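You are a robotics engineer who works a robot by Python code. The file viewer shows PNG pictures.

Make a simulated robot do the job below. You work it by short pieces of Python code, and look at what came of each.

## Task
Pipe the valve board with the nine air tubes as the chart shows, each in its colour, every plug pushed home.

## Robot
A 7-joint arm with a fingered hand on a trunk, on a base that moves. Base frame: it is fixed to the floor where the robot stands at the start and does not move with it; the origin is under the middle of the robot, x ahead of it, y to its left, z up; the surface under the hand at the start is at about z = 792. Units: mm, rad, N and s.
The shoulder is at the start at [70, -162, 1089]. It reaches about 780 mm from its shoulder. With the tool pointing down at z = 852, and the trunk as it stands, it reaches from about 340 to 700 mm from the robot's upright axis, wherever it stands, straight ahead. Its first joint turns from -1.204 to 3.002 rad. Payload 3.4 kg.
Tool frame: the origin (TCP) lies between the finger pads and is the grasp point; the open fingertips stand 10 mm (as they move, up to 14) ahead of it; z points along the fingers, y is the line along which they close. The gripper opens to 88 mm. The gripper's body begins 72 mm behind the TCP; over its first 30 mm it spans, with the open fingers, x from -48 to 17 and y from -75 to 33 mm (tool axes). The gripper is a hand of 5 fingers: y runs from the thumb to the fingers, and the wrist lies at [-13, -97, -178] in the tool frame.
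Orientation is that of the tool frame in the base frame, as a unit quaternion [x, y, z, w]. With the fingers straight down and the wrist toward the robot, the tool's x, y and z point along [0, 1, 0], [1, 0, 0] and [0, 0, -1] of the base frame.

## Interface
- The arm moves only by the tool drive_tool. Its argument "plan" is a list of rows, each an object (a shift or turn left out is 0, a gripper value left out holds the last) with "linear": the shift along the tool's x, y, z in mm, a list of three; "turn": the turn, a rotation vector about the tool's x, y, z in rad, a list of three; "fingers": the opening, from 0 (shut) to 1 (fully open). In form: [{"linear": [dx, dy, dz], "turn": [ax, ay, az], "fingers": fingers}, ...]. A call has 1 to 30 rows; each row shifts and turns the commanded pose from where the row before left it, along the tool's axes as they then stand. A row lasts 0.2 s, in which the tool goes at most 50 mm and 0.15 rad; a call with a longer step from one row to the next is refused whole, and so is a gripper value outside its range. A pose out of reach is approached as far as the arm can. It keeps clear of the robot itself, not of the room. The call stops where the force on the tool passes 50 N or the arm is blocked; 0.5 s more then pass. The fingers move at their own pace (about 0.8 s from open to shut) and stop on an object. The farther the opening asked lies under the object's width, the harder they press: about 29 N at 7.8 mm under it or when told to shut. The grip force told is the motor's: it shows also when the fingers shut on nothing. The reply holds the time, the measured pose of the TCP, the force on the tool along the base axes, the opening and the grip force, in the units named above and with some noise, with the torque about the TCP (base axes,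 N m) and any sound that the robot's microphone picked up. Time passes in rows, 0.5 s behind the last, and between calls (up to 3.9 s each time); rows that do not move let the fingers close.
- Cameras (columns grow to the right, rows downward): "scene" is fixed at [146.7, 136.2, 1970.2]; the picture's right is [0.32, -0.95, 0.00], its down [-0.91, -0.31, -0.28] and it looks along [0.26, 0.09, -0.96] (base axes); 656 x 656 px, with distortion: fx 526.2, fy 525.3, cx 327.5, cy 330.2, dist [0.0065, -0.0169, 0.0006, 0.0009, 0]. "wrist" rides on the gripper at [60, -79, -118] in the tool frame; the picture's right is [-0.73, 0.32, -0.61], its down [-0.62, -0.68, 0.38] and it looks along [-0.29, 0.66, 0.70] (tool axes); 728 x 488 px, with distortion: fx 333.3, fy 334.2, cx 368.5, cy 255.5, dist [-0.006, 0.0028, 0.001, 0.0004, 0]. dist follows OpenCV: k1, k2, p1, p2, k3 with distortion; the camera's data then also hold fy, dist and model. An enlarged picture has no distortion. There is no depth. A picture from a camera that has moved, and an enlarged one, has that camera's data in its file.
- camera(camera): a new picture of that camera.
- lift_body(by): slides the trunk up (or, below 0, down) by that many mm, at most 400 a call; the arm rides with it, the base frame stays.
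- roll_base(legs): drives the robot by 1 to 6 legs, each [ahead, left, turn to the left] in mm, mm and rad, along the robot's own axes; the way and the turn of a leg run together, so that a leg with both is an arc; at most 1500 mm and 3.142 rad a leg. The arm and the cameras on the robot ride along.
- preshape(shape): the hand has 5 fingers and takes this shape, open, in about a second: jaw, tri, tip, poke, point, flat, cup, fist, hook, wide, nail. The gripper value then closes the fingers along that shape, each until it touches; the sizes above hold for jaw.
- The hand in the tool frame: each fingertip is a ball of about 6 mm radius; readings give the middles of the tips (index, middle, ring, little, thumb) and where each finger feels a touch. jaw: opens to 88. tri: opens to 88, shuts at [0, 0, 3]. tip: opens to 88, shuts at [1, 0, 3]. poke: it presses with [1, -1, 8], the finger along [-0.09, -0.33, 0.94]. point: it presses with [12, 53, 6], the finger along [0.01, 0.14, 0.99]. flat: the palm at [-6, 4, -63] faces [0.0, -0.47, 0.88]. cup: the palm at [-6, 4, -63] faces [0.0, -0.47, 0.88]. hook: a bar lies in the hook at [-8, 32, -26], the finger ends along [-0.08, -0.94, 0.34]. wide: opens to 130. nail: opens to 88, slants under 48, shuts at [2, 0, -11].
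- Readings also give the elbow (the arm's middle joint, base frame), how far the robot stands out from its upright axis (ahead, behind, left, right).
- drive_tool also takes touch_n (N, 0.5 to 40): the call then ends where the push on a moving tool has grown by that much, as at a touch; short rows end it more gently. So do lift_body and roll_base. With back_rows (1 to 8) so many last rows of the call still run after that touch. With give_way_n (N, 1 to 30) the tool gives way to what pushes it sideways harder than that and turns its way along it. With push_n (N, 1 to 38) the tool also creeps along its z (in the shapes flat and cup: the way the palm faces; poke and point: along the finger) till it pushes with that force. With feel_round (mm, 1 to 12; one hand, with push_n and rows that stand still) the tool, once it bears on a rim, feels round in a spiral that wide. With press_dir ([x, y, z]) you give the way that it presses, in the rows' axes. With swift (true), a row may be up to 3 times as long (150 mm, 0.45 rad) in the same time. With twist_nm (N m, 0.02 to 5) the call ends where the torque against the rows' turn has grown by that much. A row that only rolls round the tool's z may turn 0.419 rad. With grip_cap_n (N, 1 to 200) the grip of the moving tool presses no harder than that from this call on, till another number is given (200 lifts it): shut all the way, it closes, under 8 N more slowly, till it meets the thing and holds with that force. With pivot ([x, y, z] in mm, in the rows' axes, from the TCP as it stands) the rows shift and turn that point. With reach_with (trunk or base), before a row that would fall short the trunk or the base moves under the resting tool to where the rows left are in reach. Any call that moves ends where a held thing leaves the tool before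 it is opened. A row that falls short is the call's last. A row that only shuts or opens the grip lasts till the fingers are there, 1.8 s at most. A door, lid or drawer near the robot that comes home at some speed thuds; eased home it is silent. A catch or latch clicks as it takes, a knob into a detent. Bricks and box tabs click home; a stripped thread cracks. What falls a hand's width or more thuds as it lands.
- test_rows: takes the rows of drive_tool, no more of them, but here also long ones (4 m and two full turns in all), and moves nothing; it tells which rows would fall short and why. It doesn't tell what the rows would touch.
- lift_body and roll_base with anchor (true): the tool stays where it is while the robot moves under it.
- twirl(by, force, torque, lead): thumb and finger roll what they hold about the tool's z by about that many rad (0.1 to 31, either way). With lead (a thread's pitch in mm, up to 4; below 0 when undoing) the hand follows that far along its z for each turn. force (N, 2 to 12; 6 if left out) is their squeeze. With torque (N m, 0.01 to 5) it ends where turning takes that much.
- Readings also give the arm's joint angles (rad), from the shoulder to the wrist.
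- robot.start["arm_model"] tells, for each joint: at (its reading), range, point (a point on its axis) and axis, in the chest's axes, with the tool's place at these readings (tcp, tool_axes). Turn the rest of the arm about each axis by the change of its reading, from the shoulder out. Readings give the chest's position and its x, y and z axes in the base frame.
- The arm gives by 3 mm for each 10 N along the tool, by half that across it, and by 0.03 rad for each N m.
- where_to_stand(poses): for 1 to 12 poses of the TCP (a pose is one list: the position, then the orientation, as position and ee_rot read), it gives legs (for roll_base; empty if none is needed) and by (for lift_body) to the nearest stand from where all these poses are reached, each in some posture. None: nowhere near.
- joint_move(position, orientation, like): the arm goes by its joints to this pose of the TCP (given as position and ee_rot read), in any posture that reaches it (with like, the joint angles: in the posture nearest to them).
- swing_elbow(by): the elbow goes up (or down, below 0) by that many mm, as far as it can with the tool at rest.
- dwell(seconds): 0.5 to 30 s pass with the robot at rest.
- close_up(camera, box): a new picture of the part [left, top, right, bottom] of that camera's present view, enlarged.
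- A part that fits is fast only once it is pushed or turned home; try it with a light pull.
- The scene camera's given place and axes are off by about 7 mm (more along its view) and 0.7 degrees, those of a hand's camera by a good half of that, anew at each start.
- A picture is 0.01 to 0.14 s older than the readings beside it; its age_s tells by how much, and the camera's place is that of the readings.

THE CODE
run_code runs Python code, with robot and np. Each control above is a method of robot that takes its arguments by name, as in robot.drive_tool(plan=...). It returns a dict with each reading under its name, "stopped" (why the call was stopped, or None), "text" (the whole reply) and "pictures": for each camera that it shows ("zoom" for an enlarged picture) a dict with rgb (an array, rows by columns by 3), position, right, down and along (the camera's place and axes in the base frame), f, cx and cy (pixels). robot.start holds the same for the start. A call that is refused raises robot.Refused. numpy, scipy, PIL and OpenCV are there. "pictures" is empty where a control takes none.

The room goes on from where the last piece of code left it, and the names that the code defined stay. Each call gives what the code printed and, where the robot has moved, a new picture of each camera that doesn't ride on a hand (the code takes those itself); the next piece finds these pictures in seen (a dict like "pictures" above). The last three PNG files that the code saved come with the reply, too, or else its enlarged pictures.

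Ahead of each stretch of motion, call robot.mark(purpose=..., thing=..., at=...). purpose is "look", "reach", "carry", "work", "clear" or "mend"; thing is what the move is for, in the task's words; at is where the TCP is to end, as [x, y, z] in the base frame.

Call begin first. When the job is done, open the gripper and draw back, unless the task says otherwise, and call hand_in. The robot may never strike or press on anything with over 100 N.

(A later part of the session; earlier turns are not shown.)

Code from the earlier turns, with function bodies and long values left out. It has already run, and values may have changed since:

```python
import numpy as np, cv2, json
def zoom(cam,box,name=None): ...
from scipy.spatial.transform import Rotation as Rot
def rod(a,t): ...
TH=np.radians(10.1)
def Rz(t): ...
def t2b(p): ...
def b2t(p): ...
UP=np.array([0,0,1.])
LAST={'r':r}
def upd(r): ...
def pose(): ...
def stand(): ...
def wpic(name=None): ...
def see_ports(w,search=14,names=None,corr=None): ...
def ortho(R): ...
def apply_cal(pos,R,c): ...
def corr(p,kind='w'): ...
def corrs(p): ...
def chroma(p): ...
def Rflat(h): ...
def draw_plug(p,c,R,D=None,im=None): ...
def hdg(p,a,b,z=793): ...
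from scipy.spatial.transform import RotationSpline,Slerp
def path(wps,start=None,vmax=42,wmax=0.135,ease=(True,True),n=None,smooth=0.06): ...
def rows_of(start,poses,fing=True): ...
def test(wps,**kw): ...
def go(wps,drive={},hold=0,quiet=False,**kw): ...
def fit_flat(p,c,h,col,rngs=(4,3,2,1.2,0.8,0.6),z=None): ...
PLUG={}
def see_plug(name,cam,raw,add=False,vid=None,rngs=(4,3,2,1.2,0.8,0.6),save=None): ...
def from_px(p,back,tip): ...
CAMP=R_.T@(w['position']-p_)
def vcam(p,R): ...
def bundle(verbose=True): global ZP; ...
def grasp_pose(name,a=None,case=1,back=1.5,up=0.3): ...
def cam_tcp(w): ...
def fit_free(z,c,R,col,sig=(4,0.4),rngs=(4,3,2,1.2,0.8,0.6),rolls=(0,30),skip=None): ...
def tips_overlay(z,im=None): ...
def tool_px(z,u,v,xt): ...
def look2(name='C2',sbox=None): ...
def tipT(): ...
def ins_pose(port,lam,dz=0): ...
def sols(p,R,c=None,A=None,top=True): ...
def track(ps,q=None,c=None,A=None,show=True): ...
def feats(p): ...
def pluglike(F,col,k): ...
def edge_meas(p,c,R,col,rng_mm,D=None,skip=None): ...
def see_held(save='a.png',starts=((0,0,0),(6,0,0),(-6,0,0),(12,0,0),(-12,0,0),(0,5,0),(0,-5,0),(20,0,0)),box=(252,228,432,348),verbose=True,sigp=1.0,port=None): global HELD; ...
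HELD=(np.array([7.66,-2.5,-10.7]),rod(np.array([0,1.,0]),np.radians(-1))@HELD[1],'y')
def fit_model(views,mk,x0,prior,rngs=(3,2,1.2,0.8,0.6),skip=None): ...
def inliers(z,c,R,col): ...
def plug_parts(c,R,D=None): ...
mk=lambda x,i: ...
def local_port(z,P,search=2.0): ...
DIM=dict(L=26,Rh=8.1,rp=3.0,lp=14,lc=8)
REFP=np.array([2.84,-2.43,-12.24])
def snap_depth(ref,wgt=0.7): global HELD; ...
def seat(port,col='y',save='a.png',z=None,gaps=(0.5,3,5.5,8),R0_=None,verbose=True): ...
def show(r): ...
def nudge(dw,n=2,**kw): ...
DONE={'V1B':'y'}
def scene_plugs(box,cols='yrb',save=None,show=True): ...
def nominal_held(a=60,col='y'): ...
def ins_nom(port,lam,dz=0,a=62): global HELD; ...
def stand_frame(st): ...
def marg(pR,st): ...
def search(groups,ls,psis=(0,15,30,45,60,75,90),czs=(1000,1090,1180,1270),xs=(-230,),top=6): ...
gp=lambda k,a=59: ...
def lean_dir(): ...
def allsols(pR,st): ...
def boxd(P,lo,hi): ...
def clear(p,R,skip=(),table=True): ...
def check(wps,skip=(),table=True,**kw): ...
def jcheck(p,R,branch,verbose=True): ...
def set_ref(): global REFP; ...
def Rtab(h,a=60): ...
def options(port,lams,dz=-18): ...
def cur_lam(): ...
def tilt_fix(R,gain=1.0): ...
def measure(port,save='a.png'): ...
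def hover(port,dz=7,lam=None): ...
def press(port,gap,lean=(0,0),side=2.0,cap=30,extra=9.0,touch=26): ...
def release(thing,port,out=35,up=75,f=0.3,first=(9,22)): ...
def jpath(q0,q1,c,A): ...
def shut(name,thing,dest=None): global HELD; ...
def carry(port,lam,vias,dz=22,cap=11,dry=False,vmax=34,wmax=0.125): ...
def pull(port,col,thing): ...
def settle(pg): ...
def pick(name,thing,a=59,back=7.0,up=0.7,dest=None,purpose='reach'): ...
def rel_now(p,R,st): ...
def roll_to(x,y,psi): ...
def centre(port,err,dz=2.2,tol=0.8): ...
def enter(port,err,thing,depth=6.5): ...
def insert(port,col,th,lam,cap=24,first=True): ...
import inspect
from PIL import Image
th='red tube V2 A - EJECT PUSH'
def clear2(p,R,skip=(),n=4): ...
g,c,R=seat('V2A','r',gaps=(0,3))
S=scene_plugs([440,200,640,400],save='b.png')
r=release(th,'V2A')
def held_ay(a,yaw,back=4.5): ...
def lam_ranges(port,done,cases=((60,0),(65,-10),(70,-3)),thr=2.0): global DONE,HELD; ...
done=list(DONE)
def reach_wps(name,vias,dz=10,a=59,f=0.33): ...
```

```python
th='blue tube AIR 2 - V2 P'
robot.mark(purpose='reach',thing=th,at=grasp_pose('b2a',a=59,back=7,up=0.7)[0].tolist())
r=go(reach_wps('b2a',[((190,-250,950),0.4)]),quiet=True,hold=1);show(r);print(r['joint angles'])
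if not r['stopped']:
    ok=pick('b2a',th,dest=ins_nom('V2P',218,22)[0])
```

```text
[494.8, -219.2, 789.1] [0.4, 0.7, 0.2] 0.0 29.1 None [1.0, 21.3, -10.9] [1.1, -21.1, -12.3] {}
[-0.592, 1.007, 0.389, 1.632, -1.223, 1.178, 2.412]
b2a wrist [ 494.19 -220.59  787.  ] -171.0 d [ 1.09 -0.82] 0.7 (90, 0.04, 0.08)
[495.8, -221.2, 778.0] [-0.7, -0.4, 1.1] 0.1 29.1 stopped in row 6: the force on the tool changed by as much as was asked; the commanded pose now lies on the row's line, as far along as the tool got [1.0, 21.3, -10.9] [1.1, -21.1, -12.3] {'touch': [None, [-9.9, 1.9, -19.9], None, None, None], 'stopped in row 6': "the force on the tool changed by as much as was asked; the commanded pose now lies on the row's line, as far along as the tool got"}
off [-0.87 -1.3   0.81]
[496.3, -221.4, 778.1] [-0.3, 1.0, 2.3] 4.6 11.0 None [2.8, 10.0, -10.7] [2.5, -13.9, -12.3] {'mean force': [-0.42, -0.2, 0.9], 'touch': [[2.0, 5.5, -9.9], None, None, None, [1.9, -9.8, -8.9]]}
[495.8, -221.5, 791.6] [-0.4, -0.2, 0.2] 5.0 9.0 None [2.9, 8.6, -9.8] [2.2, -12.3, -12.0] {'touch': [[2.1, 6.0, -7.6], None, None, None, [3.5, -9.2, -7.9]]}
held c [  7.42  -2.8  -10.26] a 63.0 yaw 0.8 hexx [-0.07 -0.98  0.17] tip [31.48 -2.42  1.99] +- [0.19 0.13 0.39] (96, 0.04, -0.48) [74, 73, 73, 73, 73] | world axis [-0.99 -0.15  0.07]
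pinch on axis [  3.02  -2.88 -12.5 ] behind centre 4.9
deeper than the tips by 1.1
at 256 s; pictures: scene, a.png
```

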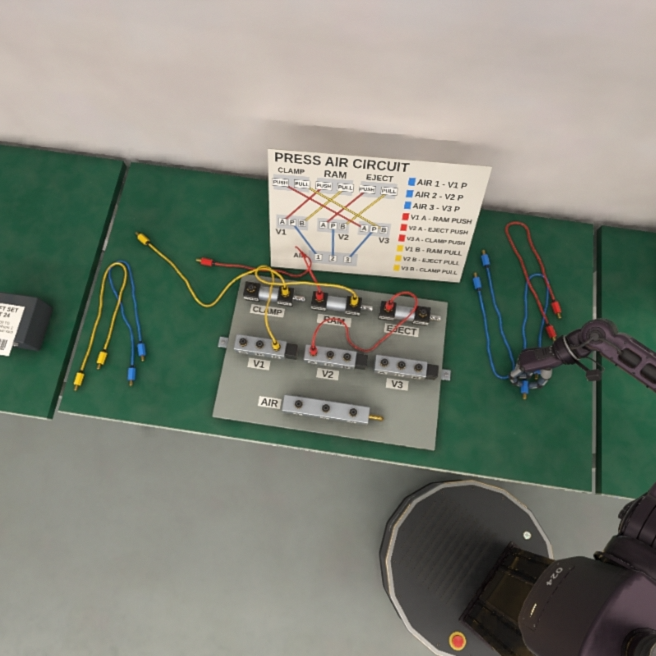

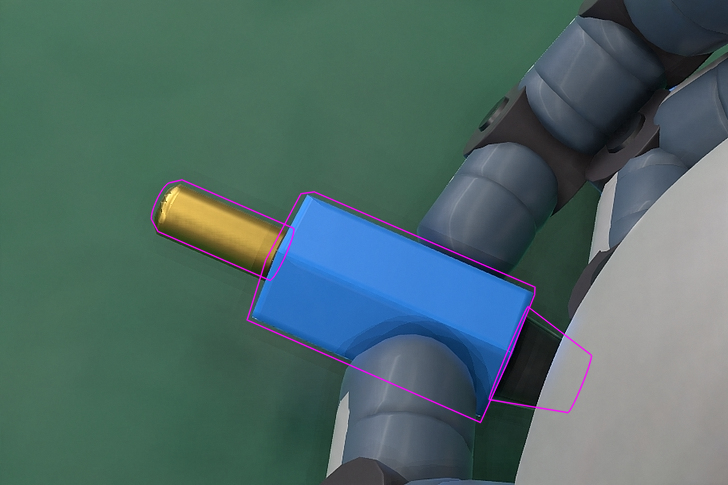

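```python
def refit_depth(n=3,save='a.png',port=None):
    global HELD
    for i in range(n):
        z=see_held(None,starts=((0,0,0),),verbose=False,sigp=2.0)
        b=BIAS_of(z)
        if abs(b+0.08)<0.07:break
        v=HELD[0]-CAMP;D=np.linalg.norm(v);HELD=(HELD[0]+v/D*(-(b+0.08)*17),HELD[1],HELD[2])
    z=see_held(save,starts=((0,0,0),),sigp=1.0,port=port);set_ref();d=HELD[1][:,2];print('deeper than the tips by %.1f'%((REFP-np.array([2.5,-2.4,-11.5]))@np.array([d[2],0,-d[0]])));return z
def BIAS_of(z):
    p,R=LAST['tcp']
    def mk(x,i):
        return p+R@(HELD[0]+x[:3]),R@Rot.from_rotvec(x[3:]).as_matrix()@HELD[1],DIM
    x,e=fit_model([(z,HELD[2],0)],mk,np.zeros(6),lambda x:np.r_[x[:3]/0.3,x[3:]/0.05],(0.8,0.6));return e[0][2]
z=refit_depth()
```

```text
held c [ 4.98  3.22 -0.77] a 69.5 yaw -3.2 hexx [-0.17 -0.94  0.31] tip [30.23  1.7   8.67] +- [0. 0. 0.] (96, 0.06, -0.35) [70, 62, 61, 61, 60] | world axis [-0.96 -0.21  0.18]
pinch on axis [-0.4   3.55 -2.78] behind centre 5.8
deeper than the tips by -9.2
at 256 s; pictures: a.png
```

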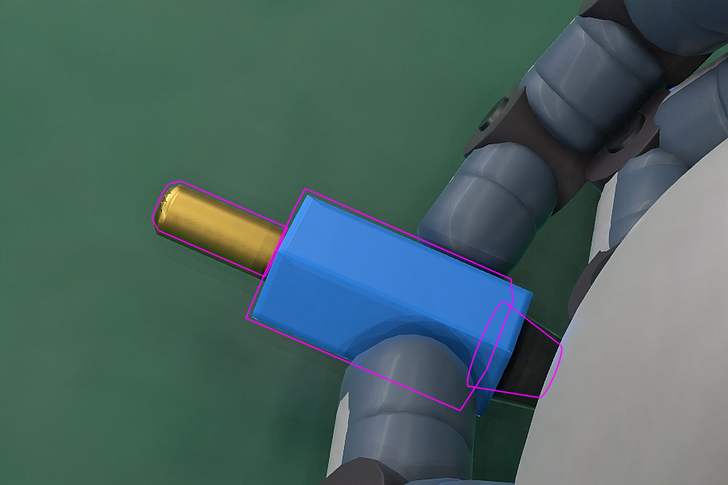

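```python
def depth_scan(H0,ts=(-2,0,2,4,6,8),save='a.png'):
    global HELD
    z0=zoom('wrist',[252,228,432,348]);p,R=cam_tcp(z0);z=corr(z0);v=H0[0]-CAMP;v/=np.linalg.norm(v);res=[]
    for t in ts:
      best=None
      for ro in (0,-12,12):
        def mk(x,i): return p+R@(H0[0]+v*t+x[:3]),R@Rot.from_rotvec(x[3:]).as_matrix()@H0[1]@Rz(np.radians(ro)),DIM
        x,e=fit_model([(z,H0[2],0)],mk,np.zeros(6),lambda x:np.r_[x[:3]/3,(x[:3]@v)/0.05,x[3:]/0.2],(1.4,1.0,0.7,0.5))
        c,Rf,_=mk(x,0);s=inliers(z,c,Rf,H0[2])
        if best is None or s>best[0]:best=(s,c,Rf,e[0])
      s,c,Rf,e=best;d=R.T@Rf[:,2];print(t,R.T@(c-p),'a %.1f yaw %.1f'%(np.degrees(np.arctan2(d[0],d[2])),np.degrees(np.arcsin(d[1]))),e,round(s));res.append((abs(e[2]+0.08),c,Rf))
    _,c,Rf=min(res,key=lambda t:t[0]);HELD=(R.T@(c-p),R.T@Rf,H0[2]);Image.fromarray(draw_plug(z,c,Rf)).save(save);Image.fromarray(z['rgb']).save('b.png')
Hn=held_ay(63,0.8);Hn=(np.array([7.42,-2.8,-10.26]),Hn[1],'b')
depth_scan(Hn)
print(DIM)
```

```text
-2 [  7.62  -4.1  -11.88] a 61.7 yaw 1.6 (76, 0.03, -0.25) 66
0 [  7.09  -3.09 -10.21] a 62.6 yaw 1.0 (80, 0.03, -0.16) 69
2 [ 6.57 -2.02 -8.59] a 63.8 yaw 0.0 (81, 0.03, -0.08) 72
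4 [ 6.53 -0.67 -6.93] a 65.1 yaw -0.5 (94, 0.04, -0.43) 74
6 [ 6.11  0.39 -5.25] a 66.2 yaw -1.2 (93, 0.05, -0.41) 74
8 [ 5.7   1.45 -3.57] a 67.4 yaw -1.9 (94, 0.05, -0.4) 77
{'L': 26, 'Rh': 8.1, 'rp': 3.0, 'lp': 14, 'lc': 8}
at 256 s; pictures: a.png, b.png
```

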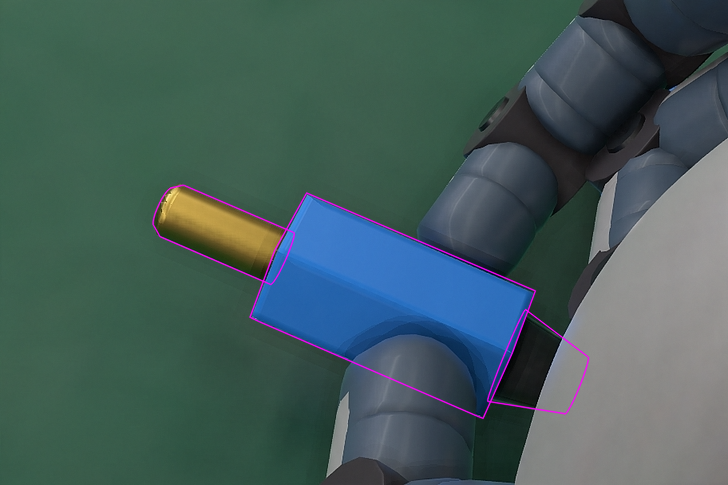

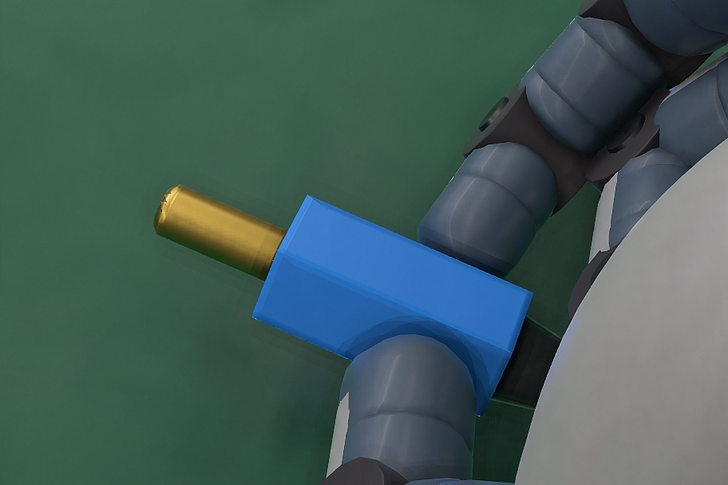

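```python
set_ref()
vias=[((120,-435,850),0.08),((140,-330,945),0.45),((205,-130,955),0.9)]
carry('V2P',217,vias,cap=17,dry=True)
ok=carry('V2P',217,vias,cap=17)
```

```text
pinch on axis [  2.14  -2.02 -10.77] behind centre 4.9
22 rows | every row is in reach | clear (8.6, 'V2A', 'iDIP') row 21 | track {'q': [0.6, 0.38, -0.59, 1.37, -2.81, 0.53, 2.16], 'margin': 0.01, 'end': 0.05, 'step': 0.18, 'cost': 4.27, 'elbow': 923.48}
[-0.65  1.03  0.43  1.69 -1.21  1.16  2.42] 0.26 [ 138.55 -732.52 1015.42]
[-0.71  0.82  0.66  2.32 -1.6   1.22  2.79] 0.19 [  90.49 -751.12  985.15]
[-0.23  0.89  0.4   2.51 -1.95  1.33  2.89] 0.01 [ 146.14 -673.75  964.09]
[ 0.27  0.84 -0.18  2.33 -2.41  1.22  2.68] 0.19 [ 177.95 -577.44  956.01]
[ 0.52  0.6  -0.48  1.89 -2.71  0.92  2.34] 0.15 [ 157.99 -487.39  935.53]
[ 0.64  0.41 -0.58  1.47 -2.79  0.65  2.18] 0.07 [ 130.9  -423.74  933.69]
[ 0.64  0.41 -0.58  1.47 -2.79  0.65  2.18] 0.07 [ 130.9  -423.74  933.69]
max step 0.18170339142024994
22 rows | every row is in reach | clear (8.6, 'V2A', 'iDIP') row 21 | track {'q': [0.6, 0.38, -0.59, 1.37, -2.81, 0.53, 2.16], 'margin': 0.01, 'end': 0.05, 'step': 0.18, 'cost': 4.27, 'elbow': 923.48}
[416.1, 226.8, 886.9] [0.5, -1.0, -0.7] 7.3 7.0 None [2.9, 8.0, -10.1] [3.0, -13.6, -10.5] {'touch': [[1.8, 5.4, -6.6], None, None, None, [1.0, -8.8, -7.1]]}
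[0.681, 0.45, -0.661, 1.463, -2.8, 0.623, 2.276] elbow [ 142.15 -421.94  942.3 ]
held c [ 7.   -1.69 -7.19] a 81.6 yaw 2.6 hexx [ 0.04 -1.    0.03] tip [33.68 -0.44 -3.26] +- [0.01 0.08 0.12] (91, 0.02, -0.07) [71, 69, 68, 65, 65] | world axis [-0.25 -0.19 -0.95] tip-port [-4.95 -2.6  18.12]
pinch on axis [ 1.95 -1.92 -7.93] behind centre 5.1
211 cam [ 154. -134.  815.] (2.8, 'board', 'cam') [('norm', 0.34), ('flip-', 0.86)]
217 cam [ 168. -139.  815.] (2.8, 'board', 'cam') [('norm', 0.45), ('flip-', 0.9)]
223 cam [ 182. -143.  815.] (-3.3, 'V3', 'cam') [('norm', 0.61), ('flip-', 0.88)]
at 261 s; pictures: scene, a.png, b.png
```

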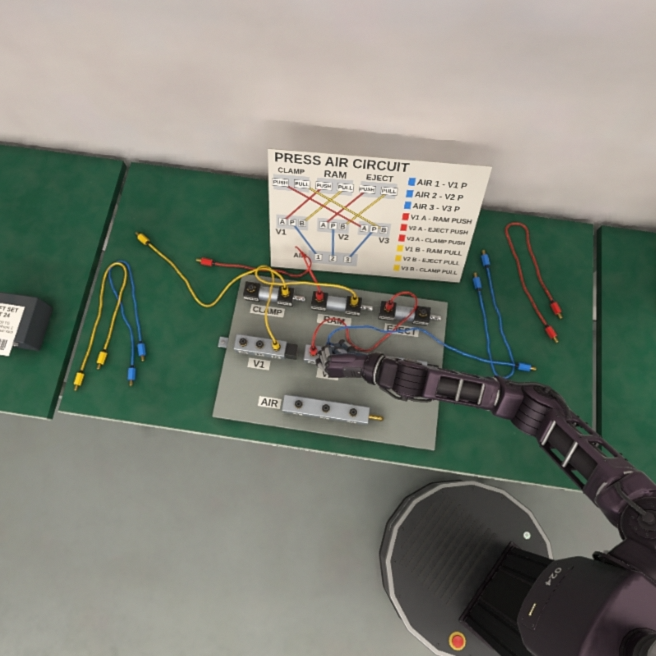

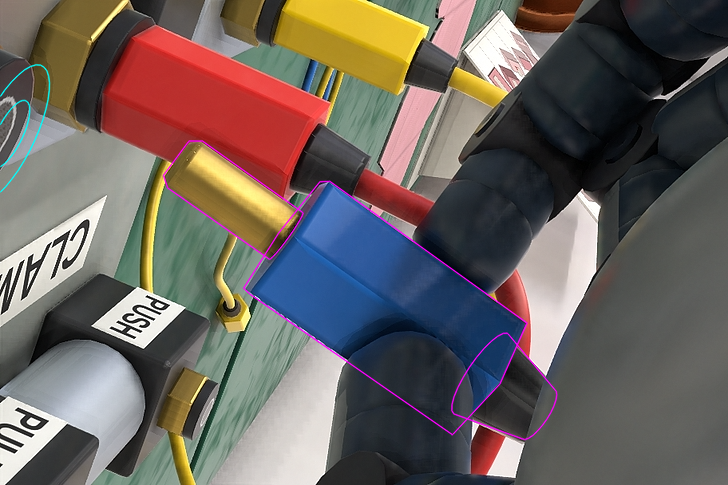

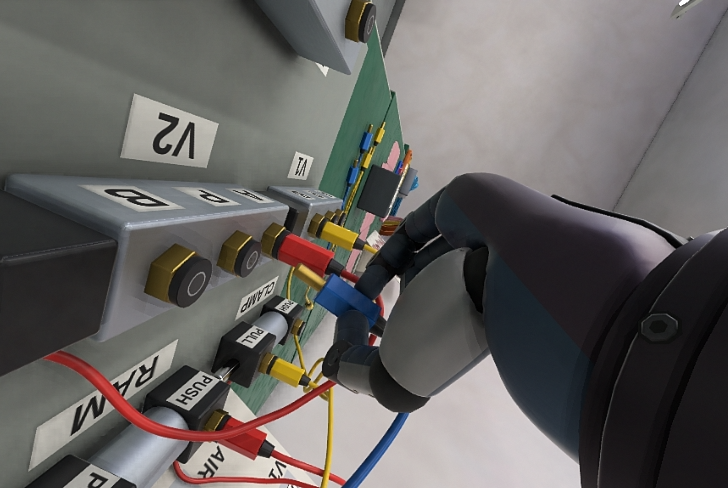

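```python
for lam in (208,211,214): print(lam,clear2(*ins_pose('V2P',lam,-7),skip=('V2P',)))
port='V2P';col='b'
err=hover(port,7,212)
err=centre(port,err)
if np.linalg.norm(err[:2])<1.3:
    dep=enter(port,err,th)
    g,c,R=seat(port,col,save='b.png',gaps=(5,7,9,12,14))
    print(clear2(*pose(),skip=(port,)))
```

```text
208 [(6.9, 'V2A', 'iDIP'), (13.8, 'board', 'cam'), (17.4, 'AIR', 'cam'), (19.5, 'V2B', 'tIP')]
211 [(8.5, 'V2A', 'iDIP'), (13.8, 'board', 'cam'), (19.5, 'V2B', 'tIP'), (24.2, 'AIR', 'cam')]
214 [(10.0, 'V2A', 'iDIP'), (13.8, 'board', 'cam'), (18.1, 'V3', 'cam'), (19.5, 'V2B', 'tIP')]
held c [ 6.67 -1.64 -7.32] a 79.5 yaw 2.5 hexx [ 0.04 -1.    0.02] tip [33.19 -0.46 -2.4 ] +- [0.13 0.29 0.42] (92, 0.03, -0.14) [74, 74, 74, 74, 74] | world axis [ 0.03  0.02 -1.  ] tip-port [2.25 0.03 6.91]
depth snap 0.2 ring [-0.23  0.23 -1.25] 4.3 tip error [ 2.5  -0.09  8.19]
held c [ 6.59 -1.48 -7.06] a 78.7 yaw 3.0 hexx [ 0.05 -1.    0.02] tip [33.03 -0.04 -1.76] +- [0.13 0.32 0.48] (99, 0.02, -0.12) [75, 75, 75, 74, 74] | world axis [ 0.03  0.04 -1.  ] tip-port [-0.03 -0.29  2.31]
ring not trusted [-2.34  0.25 -0.17] 2.49102520942688
depth snap -0.1 ring [0. 0. 0.] 2.5 tip error [-0.04 -0.33  2.31]
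[414.0, 219.7, 865.5] [-1.4, 0.9, 3.4] 14.3 6.9 None [2.9, 8.2, -9.6] [1.9, -12.2, -10.6] {'touch': [[3.2, 4.3, -6.7], None, None, None, [0.5, -8.4, -6.7]]}
depth about 5.1 drift [0.  1.5]
gap 8.6 lean of top (deg) [-3.57 -6.1 ] shift [0.01 0.19] (74, 0.03, -0.12) [(64, 8.6), (60, 8.5), (60, 8.5), (57, 10.2)]
[(11.3, 'V2A', 'iDIP'), (15.9, 'board', 'cam'), (21.1, 'V2B', 'tIP'), (24.1, 'AIR', 'cam')]
at 266 s; pictures: scene, a.png, b.png
```

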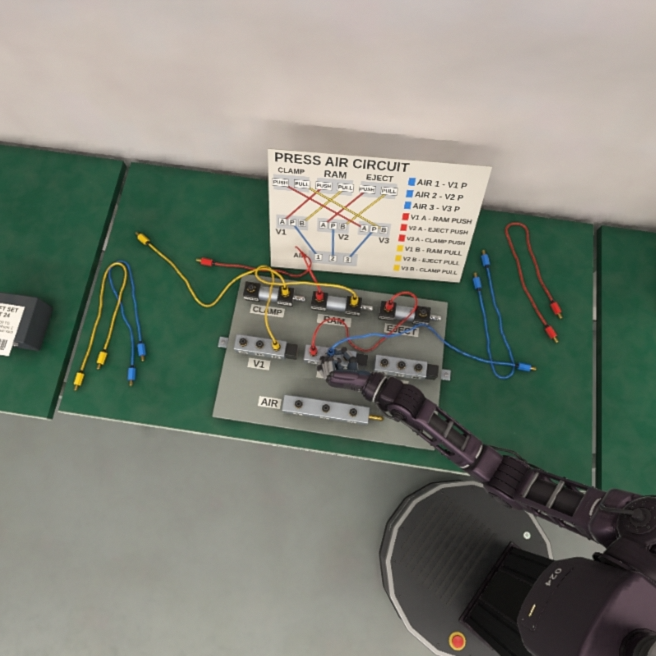

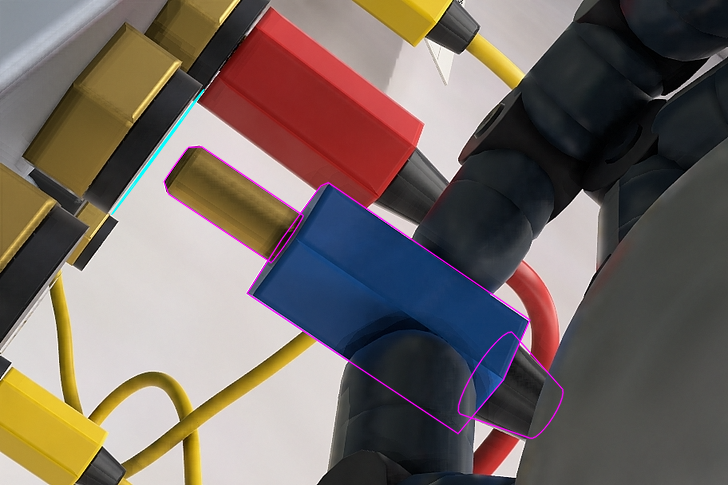

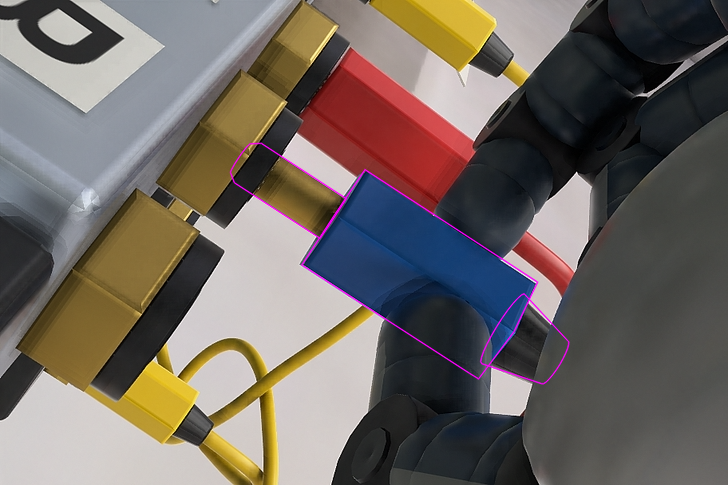

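```python
def press(port,gap,lean=(0,0),side=2.0,cap=30,extra=9.0,touch=26,turn=0):
    p0,R0p=pose();y=R0p[:,1].copy();y[2]=0;fix=-np.r_[np.radians(lean)*24,0];n=8;ps=[];piv=np.array([2.3,-2.3,-10.5])
    for i in range(1,n+1):
        s=i/n;d=fix*min(1,3*s)-UP*(gap+extra)*s-y*side*min(1,s*1.4)
        Rn=R0p@rod(np.array([0,1.,0]),np.radians(turn)*min(1,s*1.6));ps.append((p0+R0p@piv+d-Rn@piv,Rn,0))
    r=upd(robot.drive_tool(plan=rows_of((p0,R0p),ps,False),touch_n=touch,grip_cap_n=cap));show(r);return r
r=press(port,g,0.7*np.degrees(-R[:2,2]),side=1.2,cap=24,extra=9,turn=7)
if 'snap' in str(r.get('heard')): ok=pull(port,col,th)
else: g,c,R=seat(port,col)
```

```text
[415.5, 221.3, 853.6] [-1.6, 1.4, 12.1] 24.0 6.3 None [2.3, 8.3, -10.3] [1.3, -11.7, -12.9] {'touch': [[0.6, 6.0, -6.6], None, None, None, [-0.1, -8.1, -7.1]], 'heard': 'snap'}
[415.6, 221.3, 854.1] [-1.0, 1.0, -0.1] 11.2 6.3 None [2.3, 8.3, -10.3] [1.9, -12.5, -11.8] {'touch': [[1.6, 5.7, -7.2], None, None, None, [0.5, -7.4, -7.4]]}
[416.1, 221.4, 854.3] [-1.5, -1.3, -2.8] 23.6 6.7 None [2.3, 8.3, -10.3] [3.5, -11.8, -12.2] {'touch': [[3.1, 6.5, -7.3], None, None, None, [1.6, -8.0, -6.8]]}
gap -0.7 lean of top (deg) [2.39 0.54] shift [0.16 0.09] (53, 0.03, -0.1) [(42, -0.7), (41, -0.7), (30, 0.8), (29, 2.1)]
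NOT SURE
at 269 s; pictures: scene, a.png
```

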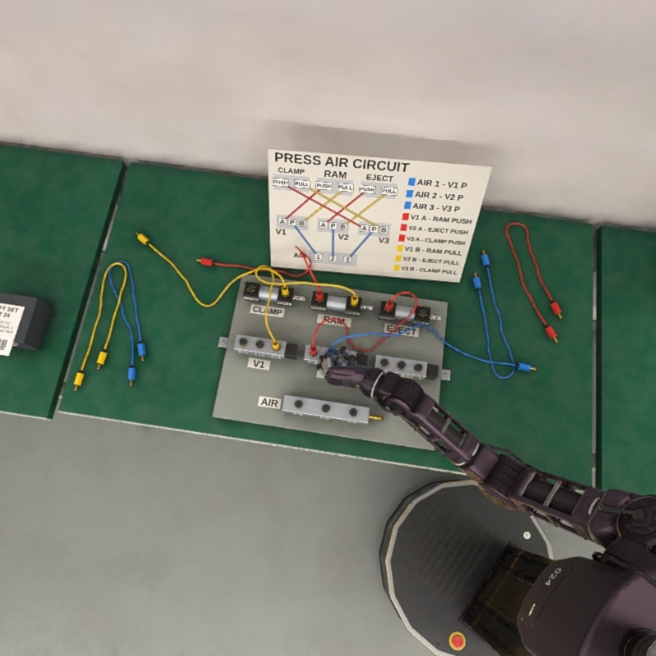

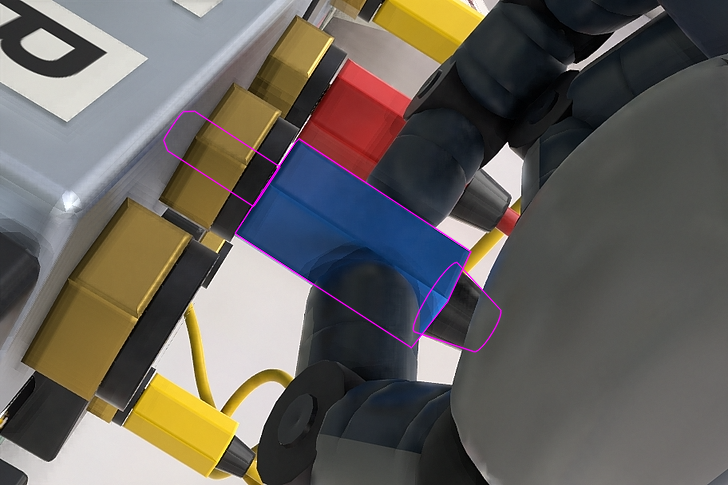

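```python
def pull(port,col,thing):
    F=np.array(LAST['r']['force']);robot.mark(purpose='work',thing=thing,at=(pose()[0]+[0,0,4]).tolist())
    r=nudge([0.25*F[0],0.25*F[1],(F[2]+7.5)*0.55],4)
    if r['force'][2]>-3.5: r=nudge([0,0,(r['force'][2]+6.5)*0.55],2)
    ok=r['force'][2]<-2.8
    g,c,R=seat(port,col,gaps=(0,3))
    if ok and g<1.3:DONE[port]=col
    print('HOLDS' if port in DONE else 'NOT SURE');return port in DONE
r=nudge([-0.3,-0.3,1.4],2)
g,c,R=seat(port,col,gaps=(0,3))
if r['force'][2]<-3.2 and g<1.3:
    DONE[port]=col;print('holds');r=release(th,port)
S=scene_plugs([440,200,640,400],save='b.png')
```

```text
[416.1, 221.6, 854.5] [-1.3, -1.8, -6.9] 23.9 6.5 None [2.9, 8.5, -9.8] [2.2, -12.6, -10.4] {'touch': [[2.6, 4.7, -6.0], None, None, None, [2.3, -7.6, -6.5]]}
gap -0.7 lean of top (deg) [2.39 0.46] shift [0.05 0.2 ] (49, 0.03, -0.11) [(42, -0.7), (42, -0.7), (34, -0.7), (30, 1.1)]
holds
clear (11.4, 'V2A', 'iDIP')
time: 271.7 | position: [410.7, 214.9, 876.1] | force: [-0.5, -1.5, 0.9] | torque: [0.01, -0.02, -0.01] | opening: 26.4 | grip_force: 0.1 | joint angles: [0.424, -0.201, 0.168, 1.501, -2.857, 0.654, 1.168] | stopped: None
    out of reach, approached as far as the arm can : row 4 (row 4: the arm would meet the robot's body; short by 5.0 mm and 0.0 rad)
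    joints allow a turn about the tool's z of : [0.0, 0.0]
0 r table [ 423.02 -518.09] hdg 209 (96, 0.11, 0.42) 152
1 r table [ 360.81 -508.21] hdg 216 (117, 0.16, 0.41) 165
2 b table [ 520.34 -341.88] hdg 14 (86, 0.15, 0.59) 84
3 b table [ 456.96 -326.69] hdg 15 (93, 0.13, 0.62) 95
4 b table [ 266.6  -449.74] hdg 270 (113, 0.21, 0.48) 114
at 272 s; pictures: scene, a.png, b.png
```

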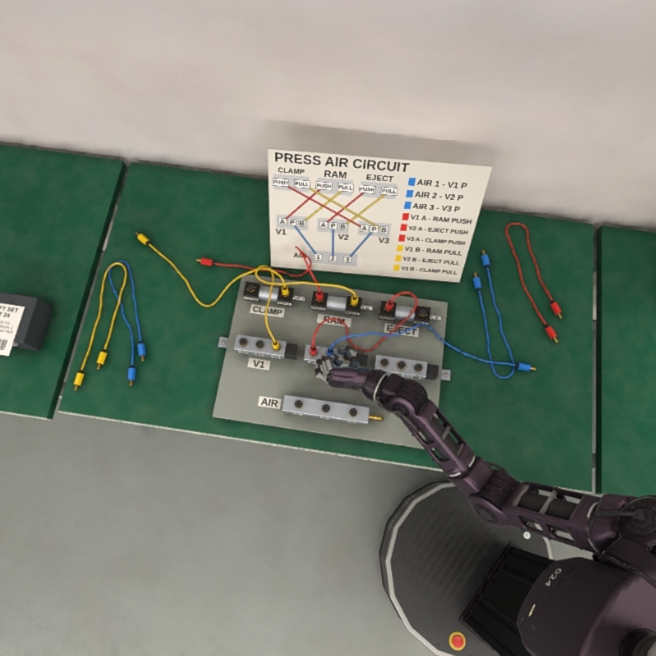

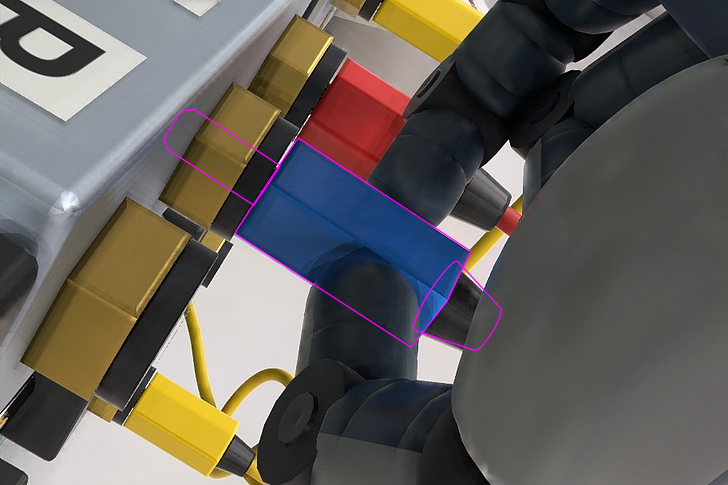

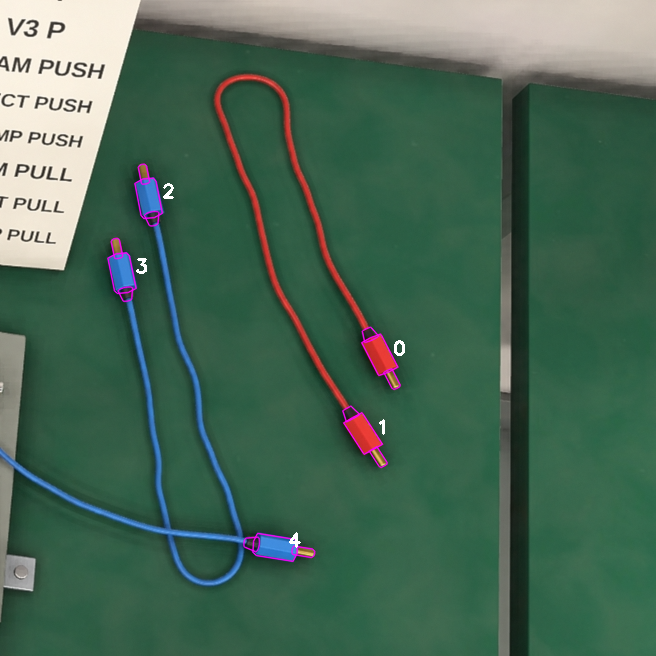

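```python
for k,i in (('r1b',0),('r1a',1),('b1b',2),('b1a',3),('b2b',4)): PLUG[k]=S[i]
print(stand(),b2t(LAST['r']['elbow']))
print(allsols(pose(),stand()))
for a in (50,59,70,80): print(a,allsols(gp('b2b',a),stand()),clear(*gp('b2b',a),table=False))
print('search')
res=search([[gp('b2b')],[ins_nom('AIR2',l,-14,68) for l in (150,180,210,240,265)]],ls=range(-800,101,100),psis=(0,15,30,45,60,75,90,105),czs=(1050,1150,1250),top=10)
Image.fromarray(wpic()['rgb']).save('a.png')
```

```text
[-234.63 -514.6    60.02 1151.2 ] [ -31.78 -376.54  884.5 ]
[('norm', 0.07, array([ 1.28,  0.61, -1.87,  1.5 ,  2.79,  0.79, -2.59]), array([ 200., -390., 1067.])), ('flip-', 0.82, array([ 0.62,  0.45, -0.76,  1.5 , -0.15, -0.59, -0.53]), array([ 132., -435.,  930.]))]
50 [] (65.2, 'chart', 'wrist')
59 [] (81.7, 'chart', 'wrist')
70 [('norm', 0.05, array([ 1.55,  1.04, -2.48,  1.21, -0.75,  1.37,  0.94]), array([ 248., -515., 1126.])), ('flip+', 0.05, array([ 1.55,  1.04, -2.48,  1.21,  2.39, -1.37, -2.2 ]), array([ 248., -515., 1126.]))] (103.7, 'chart', 'wrist')
80 [('norm', 0.13, array([ 1.59,  1.15, -2.44,  1.3 , -0.76,  1.28,  0.85]), array([ 249., -549., 1132.])), ('flip+', 0.13, array([ 1.59,  1.15, -2.44,  1.3 ,  2.38, -1.28, -2.29]), array([ 249., -549., 1132.]))] (125.1, 'chart', 'wrist')
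search
(0.33, (-230, -300, 75, 1150), [(0, {'flip': 0.31, 'norm': 0.33}), (4, {'flip': 0.41, 'norm': 0.41})])
(0.33, (-230, -200, 75, 1150), [(0, {'flip': 0.11, 'norm': 0.38}), (4, {'flip': 0.33, 'norm': 0.33})])
(0.32, (-230, -400, 90, 1150), [(0, {'flip': 0.25, 'norm': 0.32}), (4, {'flip': 0.54, 'norm': 0.54})])
(0.32, (-230, -200, 90, 1150), [(0, {'flip': 0.19, 'norm': 0.32}), (4, {'flip': 0.36, 'norm': 0.36})])
(0.3, (-230, -400, 75, 1050), [(0, {'flip': 0.19, 'norm': 0.3}), (4, {'flip': 0.39, 'norm': 0.39})])
(0.3, (-230, -400, 90, 1050), [(0, {'flip': 0.19, 'norm': 0.3}), (4, {'flip': 0.33, 'norm': 0.33})])
(0.29, (-230, -300, 75, 1250), [(0, {'flip': 0.27, 'norm': 0.29}), (4, {'flip': 0.64, 'norm': 0.74})])
(0.29, (-230, -100, 75, 1150), [(0, {'flip': 0.03, 'norm': 0.29}), (4, {'flip': 0.39, 'norm': 0.39})])
(0.26, (-230, -400, 105, 1150), [(0, {'norm': 0.26}), (4, {'flip': 0.51, 'norm': 0.51})])
(0.26, (-230, -300, 60, 1050), [(0, {'flip': 0.24, 'norm': 0.32}), (4, {'flip': 0.26, 'norm': 0.26})])
at 272 s; pictures: a.png
```

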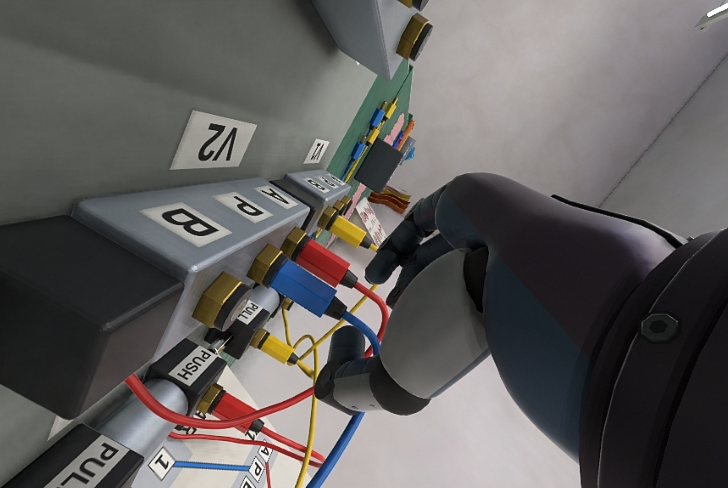

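```python
Image.fromarray(zoom('wrist',[250,260,490,420])['rgb']).save('a.png')
for a in (59,66,73,80):
    print('r1a a',a);res=search([[gp('r1a',a)]],ls=range(-800,-199,50),psis=(45,60,75,90,105),czs=(960,1020,1090,1150),xs=(-228,),top=2)
for k in ('b1a','b1b'):
    for a in (45,50,55,59):
        print(k,a,clear(*gp(k,a),table=False))
```

```text
r1a a 59
(-1, (-228, -800, 45, 960), [(0, {})])
(-1, (-228, -800, 45, 1020), [(0, {})])
r1a a 66
(-1, (-228, -800, 45, 960), [(0, {})])
(-1, (-228, -800, 45, 1020), [(0, {})])
r1a a 73
(-1, (-228, -800, 45, 960), [(0, {})])
(-1, (-228, -800, 45, 1020), [(0, {})])
r1a a 80
(0.14, (-228, -650, 60, 1090), [(0, {'flip': 0.12, 'norm': 0.14})])
(0.14, (-228, -600, 75, 1090), [(0, {'flip': 0.1, 'norm': 0.14})])
b1a 45 (7.8, 'chart', 'tIP')
b1a 50 (7.7, 'chart', 'tIP')
b1a 55 (7.5, 'chart', 'tIP')
b1a 59 (6.4, 'chart', 'tMCP')
b1b 45 (8.1, 'chart', 'cam')
b1b 50 (0.8, 'chart', 'cam')
b1b 55 (-7.2, 'chart', 'cam')
b1b 59 (-14.0, 'chart', 'cam')
at 272 s; pictures: a.png
```

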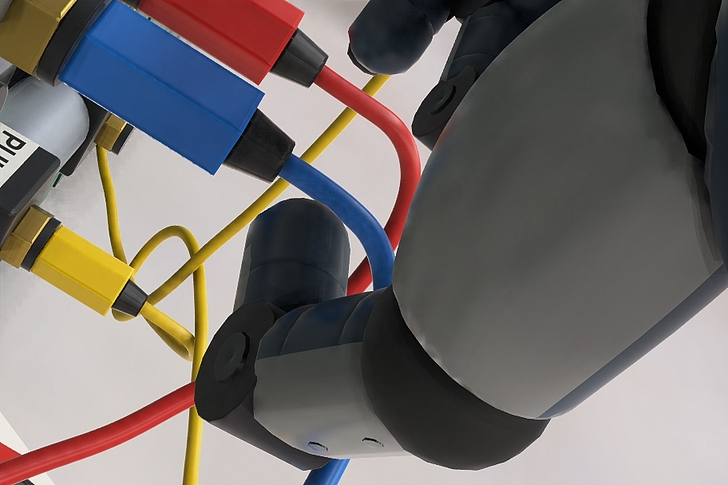

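```python
p,R=pose();h=lean_dir()
for d in (h*30+UP*60,h*20+UP*60+t2b((0,-40,0))-t2b((0,0,0)),UP*70):
    check([(p+d,R)],table=False)
for st in [(-230,-400,90,1150),(-230,-350,80,1150),(-230,-300,75,1150),(-230,-350,60,1150),(-230,-300,60,1150),(-230,-250,60,1150)]:
    print(st,'pick',allsols(gp('b2b'),st))
    for lam in (225,245,265): print('    ',lam,[(s[0],s[1],s[2].round(1).tolist()) for s in allsols(ins_nom('AIR2',lam,-14,68),st)])
```

```text
4 rows | would fall short: row 1, 2, 3, 4 (row 1: the arm would meet the robot's body; short by 13.0 mm and 0.0 rad; another posture of the arm reaches the last pose; with reach_with the robot looks for a place from which the rows are in reach) | clear (15.8, 'V2P', 'itip') row 0 | track {'q': [0.92, 0.66, -1.18, 1.76, -0.12, -0.86, -0.16], 'margin': 0.55, 'end': 0.55, 'step': 2.62, 'cost': 38.65, 'elbow': 979.87}
5 rows | would fall short: row 1, 2, 3, 4, 5 (row 1: the arm would meet the robot's body; short by 10.0 mm and 0.0 rad; another posture of the arm reaches the last pose; with reach_with the robot looks for a place from which the rows are in reach) | clear (10.7, 'V2P', 'itip') row 0 | track {'q': [0.87, 0.76, -1.16, 1.88, -0.13, -0.87, -0.14], 'margin': 0.54, 'end': 0.54, 'step': 2.61, 'cost': 38.33, 'elbow': 978.18}
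4 rows | would fall short: row 1, 2, 3, 4 (row 1: the arm would meet the robot's body; short by 13.0 mm and 0.0 rad; another posture of the arm reaches the last pose; with reach_with the robot looks for a place from which the rows are in reach) | clear (14.8, 'V2P', 'itip') row 0 | track {'q': [0.93, 0.63, -1.1, 1.66, -0.04, -0.77, -0.26], 'margin': 0.64, 'end': 0.64, 'step': 2.64, 'cost': 38.74, 'elbow': 980.21}
(-230, -400, 90, 1150) pick [('norm', 0.32, array([-0.59,  1.69, -1.14,  1.3 , -0.3 ,  1.1 ,  0.43]), array([ 241., -315., 1152.])), ('flip+', 0.25, array([ 0.66,  1.7 , -2.16,  1.3 ,  2.57, -1.17, -2.55]), array([ 240., -354., 1154.]))]
     225 [('norm', 0.22, [1.1, 1.4, -2.1, 2.3, 2.4, 1.2, -2.3]), ('flip-', 0.22, [1.1, 1.4, -2.1, 2.3, -0.8, -1.2, 0.8])]
     245 [('norm', 0.34, [-0.7, 0.8, 0.3, 2.2, -2.5, 0.2, 2.0]), ('flip-', 0.34, [-0.8, 1.1, 0.2, 2.2, -0.7, -0.2, 0.3]), ('flip+', 0.34, [-0.7, 0.9, 0.2, 2.2, 0.2, -0.2, -0.7])]
     265 [('norm', 0.54, [-0.1, 1.6, -0.8, 2.0, 1.1, 0.6, -1.3]), ('flip-', 0.54, [-0.1, 1.6, -0.8, 2.0, -2.0, -0.6, 1.8]), ('flip+', 0.54, [-0.5, 0.6, 0.5, 2.0, 1.8, -0.8, -2.5])]
(-230, -350, 80, 1150) pick [('norm', 0.32, array([-0.69,  1.72, -0.89,  1.35, -0.52,  1.1 ,  0.54]), array([ 250., -333., 1159.])), ('flip+', 0.29, array([-0.39,  1.7 , -1.11,  1.35,  2.53, -1.13, -2.55]), array([ 248., -347., 1158.]))]
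     225 [('norm', 0.16, [1.3, 1.3, -2.4, 2.4, 2.3, 1.2, -2.4]), ('flip-', 0.16, [1.3, 1.3, -2.4, 2.4, -0.8, -1.2, 0.8])]
     245 [('norm', 0.28, [1.1, 1.5, -2.1, 2.2, 1.9, 0.7, -2.2]), ('flip-', 0.28, [1.1, 1.5, -2.1, 2.2, -1.2, -0.7, 1.0]), ('flip+', 0.28, [-0.6, 0.9, 0.1, 2.2, 0.5, -0.2, -1.0])]
     265 [('norm', 0.47, [0.0, 1.5, -0.9, 2.0, 0.9, 0.4, -1.2]), ('flip-', 0.47, [0.0, 1.5, -0.9, 2.0, -2.3, -0.4, 2.0]), ('flip+', 0.47, [-0.5, 0.8, 0.3, 2.0, 1.9, -0.7, -2.5])]
(-230, -300, 75, 1150) pick [('norm', 0.33, array([-0.71,  1.72, -0.86,  1.34, -0.59,  1.09,  0.51]), array([ 249., -325., 1158.])), ('flip+', 0.31, array([-0.71,  1.72, -0.86,  1.34,  2.55, -1.09, -2.63]), array([ 249., -325., 1158.]))]
     225 [('norm', 0.1, [1.2, 1.3, -2.4, 2.4, 2.2, 1.2, -2.4]), ('flip-', 0.1, [1.2, 1.3, -2.4, 2.4, -0.9, -1.2, 0.8])]
     245 [('norm', 0.23, [0.7, 1.5, -1.8, 2.3, 1.8, 0.6, -2.2]), ('flip-', 0.23, [0.7, 1.5, -1.8, 2.3, -1.3, -0.6, 1.0]), ('flip+', 0.23, [-0.8, 1.0, 0.1, 2.3, 0.3, -0.1, -0.9])]
     265 [('norm', 0.41, [1.1, 1.6, -2.0, 2.1, 0.8, 0.5, -1.3]), ('flip-', 0.41, [1.1, 1.6, -2.0, 2.1, -2.3, -0.5, 1.9]), ('flip+', 0.41, [-0.6, 0.7, 0.3, 2.1, 1.9, -0.8, -2.6])]
(-230, -350, 60, 1150) pick []
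     225 [('norm', 0.29, [1.3, 0.9, -2.3, 2.2, 2.5, 1.1, -2.4]), ('flip-', 0.29, [1.3, 0.9, -2.3, 2.2, -0.6, -1.1, 0.7])]
     245 [('norm', 0.4, [1.2, 1.1, -2.1, 2.1, 2.2, 0.5, -2.3]), ('flip-', 0.4, [1.2, 1.1, -2.1, 2.1, -1.0, -0.5, 0.8]), ('flip+', 0.4, [0.3, 1.0, -0.8, 2.1, 0.3, -0.2, -0.8])]
     265 [('norm', 0.59, [1.2, 1.1, -1.9, 1.9, 0.6, 0.3, -0.8]), ('flip-', 0.51, [1.3, 1.1, -2.1, 1.9, -2.3, -0.3, 2.1]), ('flip+', 0.59, [0.2, 0.9, -0.5, 1.9, 1.8, -0.6, -2.4])]
(-230, -300, 60, 1150) pick []
     225 [('norm', 0.18, [1.3, 1.0, -2.3, 2.3, 2.4, 1.1, -2.5]), ('flip-', 0.18, [1.3, 1.0, -2.3, 2.3, -0.8, -1.1, 0.7])]
     245 [('norm', 0.29, [1.3, 1.2, -2.2, 2.2, 2.0, 0.6, -2.3]), ('flip-', 0.29, [1.3, 1.2, -2.2, 2.2, -1.1, -0.6, 0.9]), ('flip+', 0.29, [0.0, 1.1, -0.7, 2.2, 0.1, -0.2, -0.6])]
     265 [('norm', 0.48, [1.2, 1.2, -2.0, 2.0, 0.6, 0.3, -1.0]), ('flip-', 0.39, [1.3, 1.2, -2.2, 2.0, -2.3, -0.4, 2.0]), ('flip+', 0.48, [-0.1, 0.9, -0.3, 2.0, 1.9, -0.6, -2.5])]
(-230, -250, 60, 1150) pick [('norm', 0.12, array([-0.99,  1.7 , -0.2 ,  1.34, -1.01,  1.29,  0.72]), array([ 232., -386., 1146.])), ('flip+', 0.12, array([-0.99,  1.7 , -0.2 ,  1.34,  2.14, -1.29, -2.42]), array([ 232., -386., 1146.]))]
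     225 [('norm', 0.09, [1.2, 1.1, -2.4, 2.4, 2.2, 1.1, -2.5]), ('flip-', 0.09, [1.2, 1.1, -2.4, 2.4, -0.9, -1.1, 0.7])]
     245 [('norm', 0.22, [1.2, 1.3, -2.2, 2.3, 1.8, 0.5, -2.2]), ('flip-', 0.22, [1.2, 1.3, -2.2, 2.3, -1.3, -0.5, 0.9]), ('flip+', 0.22, [-0.4, 1.1, -0.3, 2.3, 0.5, -0.1, -1.1])]
     265 [('norm', 0.4, [1.2, 1.4, -2.0, 2.1, 0.6, 0.4, -1.0]), ('flip-', 0.29, [1.2, 1.4, -2.0, 2.1, -2.6, -0.4, 2.1]), ('flip+', 0.4, [-0.4, 0.9, -0.0, 2.1, 1.9, -0.7, -2.6])]
at 272 s; pictures: scene
```

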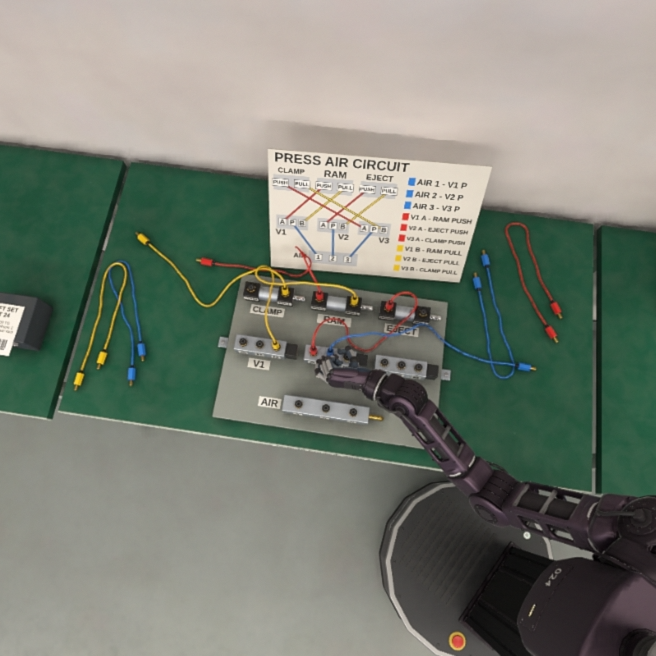

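```python
s0=stand();s1=np.array([-230,-400,90,1151.])
for P,hh in (((200,-450,900),270),((170,-450,930),270),((200,-450,930),250),((200,-420,930),235)):
    print(P,hh)
    for f in (0,0.5,1):
        print('   ',[(s[0],s[1],s[2].round(1).tolist()) for s in allsols((t2b(P),Rtab(hh,59)),s0+(s1-s0)*f)])
```

```text
(200, -450, 900) 270
    [('norm', 0.15, [-0.9, 2.4, -0.1, 1.7, -0.4, 1.3, 1.1]), ('flip+', 0.15, [-0.9, 2.4, -0.1, 1.7, 2.7, -1.3, -2.1])]
    [('norm', 0.33, [-0.5, 2.2, -0.8, 1.9, -0.4, 1.1, 0.8]), ('flip+', 0.26, [-0.4, 2.1, -0.8, 1.9, 2.6, -1.2, -2.2])]
    [('norm', 0.43, [-0.1, 2.1, -1.6, 1.9, -0.4, 1.0, 0.5]), ('flip-', 0.1, [-1.0, 2.2, -1.3, 1.9, -2.8, -1.0, 2.9]), ('flip+', 0.33, [0.3, 2.1, -1.7, 1.9, 2.5, -1.1, -2.4])]
(170, -450, 930) 270
    [('norm', 0.17, [-0.8, 2.4, -0.1, 1.9, -0.4, 1.2, 1.2]), ('flip+', 0.16, [-0.8, 2.4, -0.1, 1.9, 2.7, -1.2, -2.0])]
    [('norm', 0.29, [-0.3, 2.2, -0.8, 2.1, -0.6, 1.1, 1.0]), ('flip+', 0.28, [-0.3, 2.2, -0.8, 2.1, 2.6, -1.1, -2.1])]
    [('norm', 0.31, [-0.2, 2.3, -1.6, 2.1, -0.3, 0.9, 0.4]), ('flip-', 0.11, [-1.0, 2.3, -1.4, 2.1, -2.7, -0.9, 2.8]), ('flip+', 0.3, [0.1, 2.3, -1.7, 2.1, 2.6, -1.0, -2.5])]
(200, -450, 930) 250
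    [('norm', 0.13, [-0.8, 2.4, -0.3, 1.7, -0.2, 1.3, 1.1]), ('flip+', 0.08, [-0.7, 2.2, -0.1, 1.7, 2.8, -1.3, -1.8])]
    [('norm', 0.23, [-0.5, 2.3, -1.0, 1.8, -0.1, 1.2, 0.7]), ('flip-', 0.06, [-0.9, 2.5, -1.0, 1.8, -2.8, -1.2, -2.9]), ('flip+', 0.14, [-0.0, 2.1, -1.0, 1.8, 2.7, -1.3, -2.1])]
    [('norm', 0.26, [-0.2, 2.1, -1.7, 1.8, -0.0, 1.2, 0.3]), ('flip-', 0.04, [-1.1, 2.2, -1.4, 1.8, -2.6, -1.3, 2.9]), ('flip+', 0.15, [0.4, 2.2, -1.9, 1.8, 2.7, -1.3, -2.3])]
(200, -420, 930) 235
    [('norm', 0.16, [-0.8, 2.4, -0.2, 1.6, -0.0, 1.3, 1.2]), ('flip+', 0.09, [-0.7, 2.1, 0.0, 1.6, 2.7, -1.3, -1.6])]
    [('norm', 0.2, [-0.4, 2.2, -1.0, 1.8, 0.0, 1.2, 0.9]), ('flip-', 0.1, [-0.8, 2.4, -1.0, 1.8, -2.7, -1.3, -2.7]), ('flip+', 0.1, [0.2, 2.0, -1.1, 1.8, 2.7, -1.3, -1.8])]
    [('norm', 0.16, [0.1, 2.2, -1.8, 1.7, -0.0, 1.3, 0.6]), ('flip-', 0.07, [-0.6, 2.1, -1.6, 1.7, -2.7, -1.3, -2.9]), ('flip+', 0.09, [0.6, 2.2, -1.9, 1.7, 2.8, -1.3, -2.1])]
at 272 s; pictures: none, as the robot has not moved
```

```python
p,R=pose();h=lean_dir()
for dy,tilt,d in ((15,0,h*25+UP*50),(25,0,h*25+UP*60),(15,12,h*25+UP*50),(25,20,h*25+UP*60)):
    Rn=Rz(np.radians(dy))@R@rod(np.array([0,1.,0]),np.radians(tilt))
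    print(dy,tilt,end=' ');check([(p+d,Rn)],table=False)
Rt=Rtab(265,59);sl=Slerp([0,1],Rot.from_matrix([R,Rt]));print(np.degrees(Rot.from_matrix(R.T@Rt).as_rotvec()))
for vias in ([(p+h*20+UP*45,Rz(np.radians(18))@R@rod(np.array([0,1.,0]),np.radians(10))),(t2b((190,-200,970)),sl(0.5).as_matrix()),(t2b((200,-450,920)),Rt)],):
    check(vias)
```

```text
15 0 5 rows | every row is in reach | clear (11.4, 'V2P', 'itip') row 0 | track {'q': [0.47, -0.24, 0.32, 1.69, -2.61, 1.08, 0.88], 'margin': 0.06, 'end': 0.16, 'step': 0.15, 'cost': 1.33, 'elbow': 890.43}
25 0 6 rows | every row is in reach | clear (10.6, 'V2P', 'itip') row 0 | track {'q': [0.55, -0.22, 0.42, 1.64, -2.47, 1.28, 0.74], 'margin': 0.08, 'end': 0.13, 'step': 0.17, 'cost': 1.48, 'elbow': 891.08}
15 12 5 rows | every row is in reach | clear (11.5, 'V2P', 'itip') row 0 | track {'q': [0.56, -0.2, 0.28, 1.67, -2.73, 1.26, 1.13], 'margin': 0.03, 'end': 0.13, 'step': 0.18, 'cost': 1.32, 'elbow': 887.75}
25 20 7 rows | every row is in reach | clear (9.8, 'V2P', 'itip') row 0 | track {'q': [0.66, 0.25, -0.14, 1.56, -2.31, 1.22, 1.49], 'margin': 0.02, 'end': 0.19, 'step': 0.14, 'cost': 1.58, 'elbow': 884.62}
[-24.55  95.41 -54.69]
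18 rows | would fall short: row 15, 16, 17, 18 (row 15: joint 3, 6 at its end (1 is at the shoulder); short by 7.0 mm and 0.035 rad; another posture of the arm reaches the last pose; with reach_with the robot looks for a place from which the rows are in reach) | clear (11.0, 'V2P', 'itip') row 0 | track {'q': [-0.83, 2.3, -0.03, 1.72, -0.47, 1.34, 1.18], 'margin': 0.02, 'end': 0.08, 'step': 1.71, 'cost': 26.63, 'elbow': 881.96}
at 272 s; pictures: scene
```

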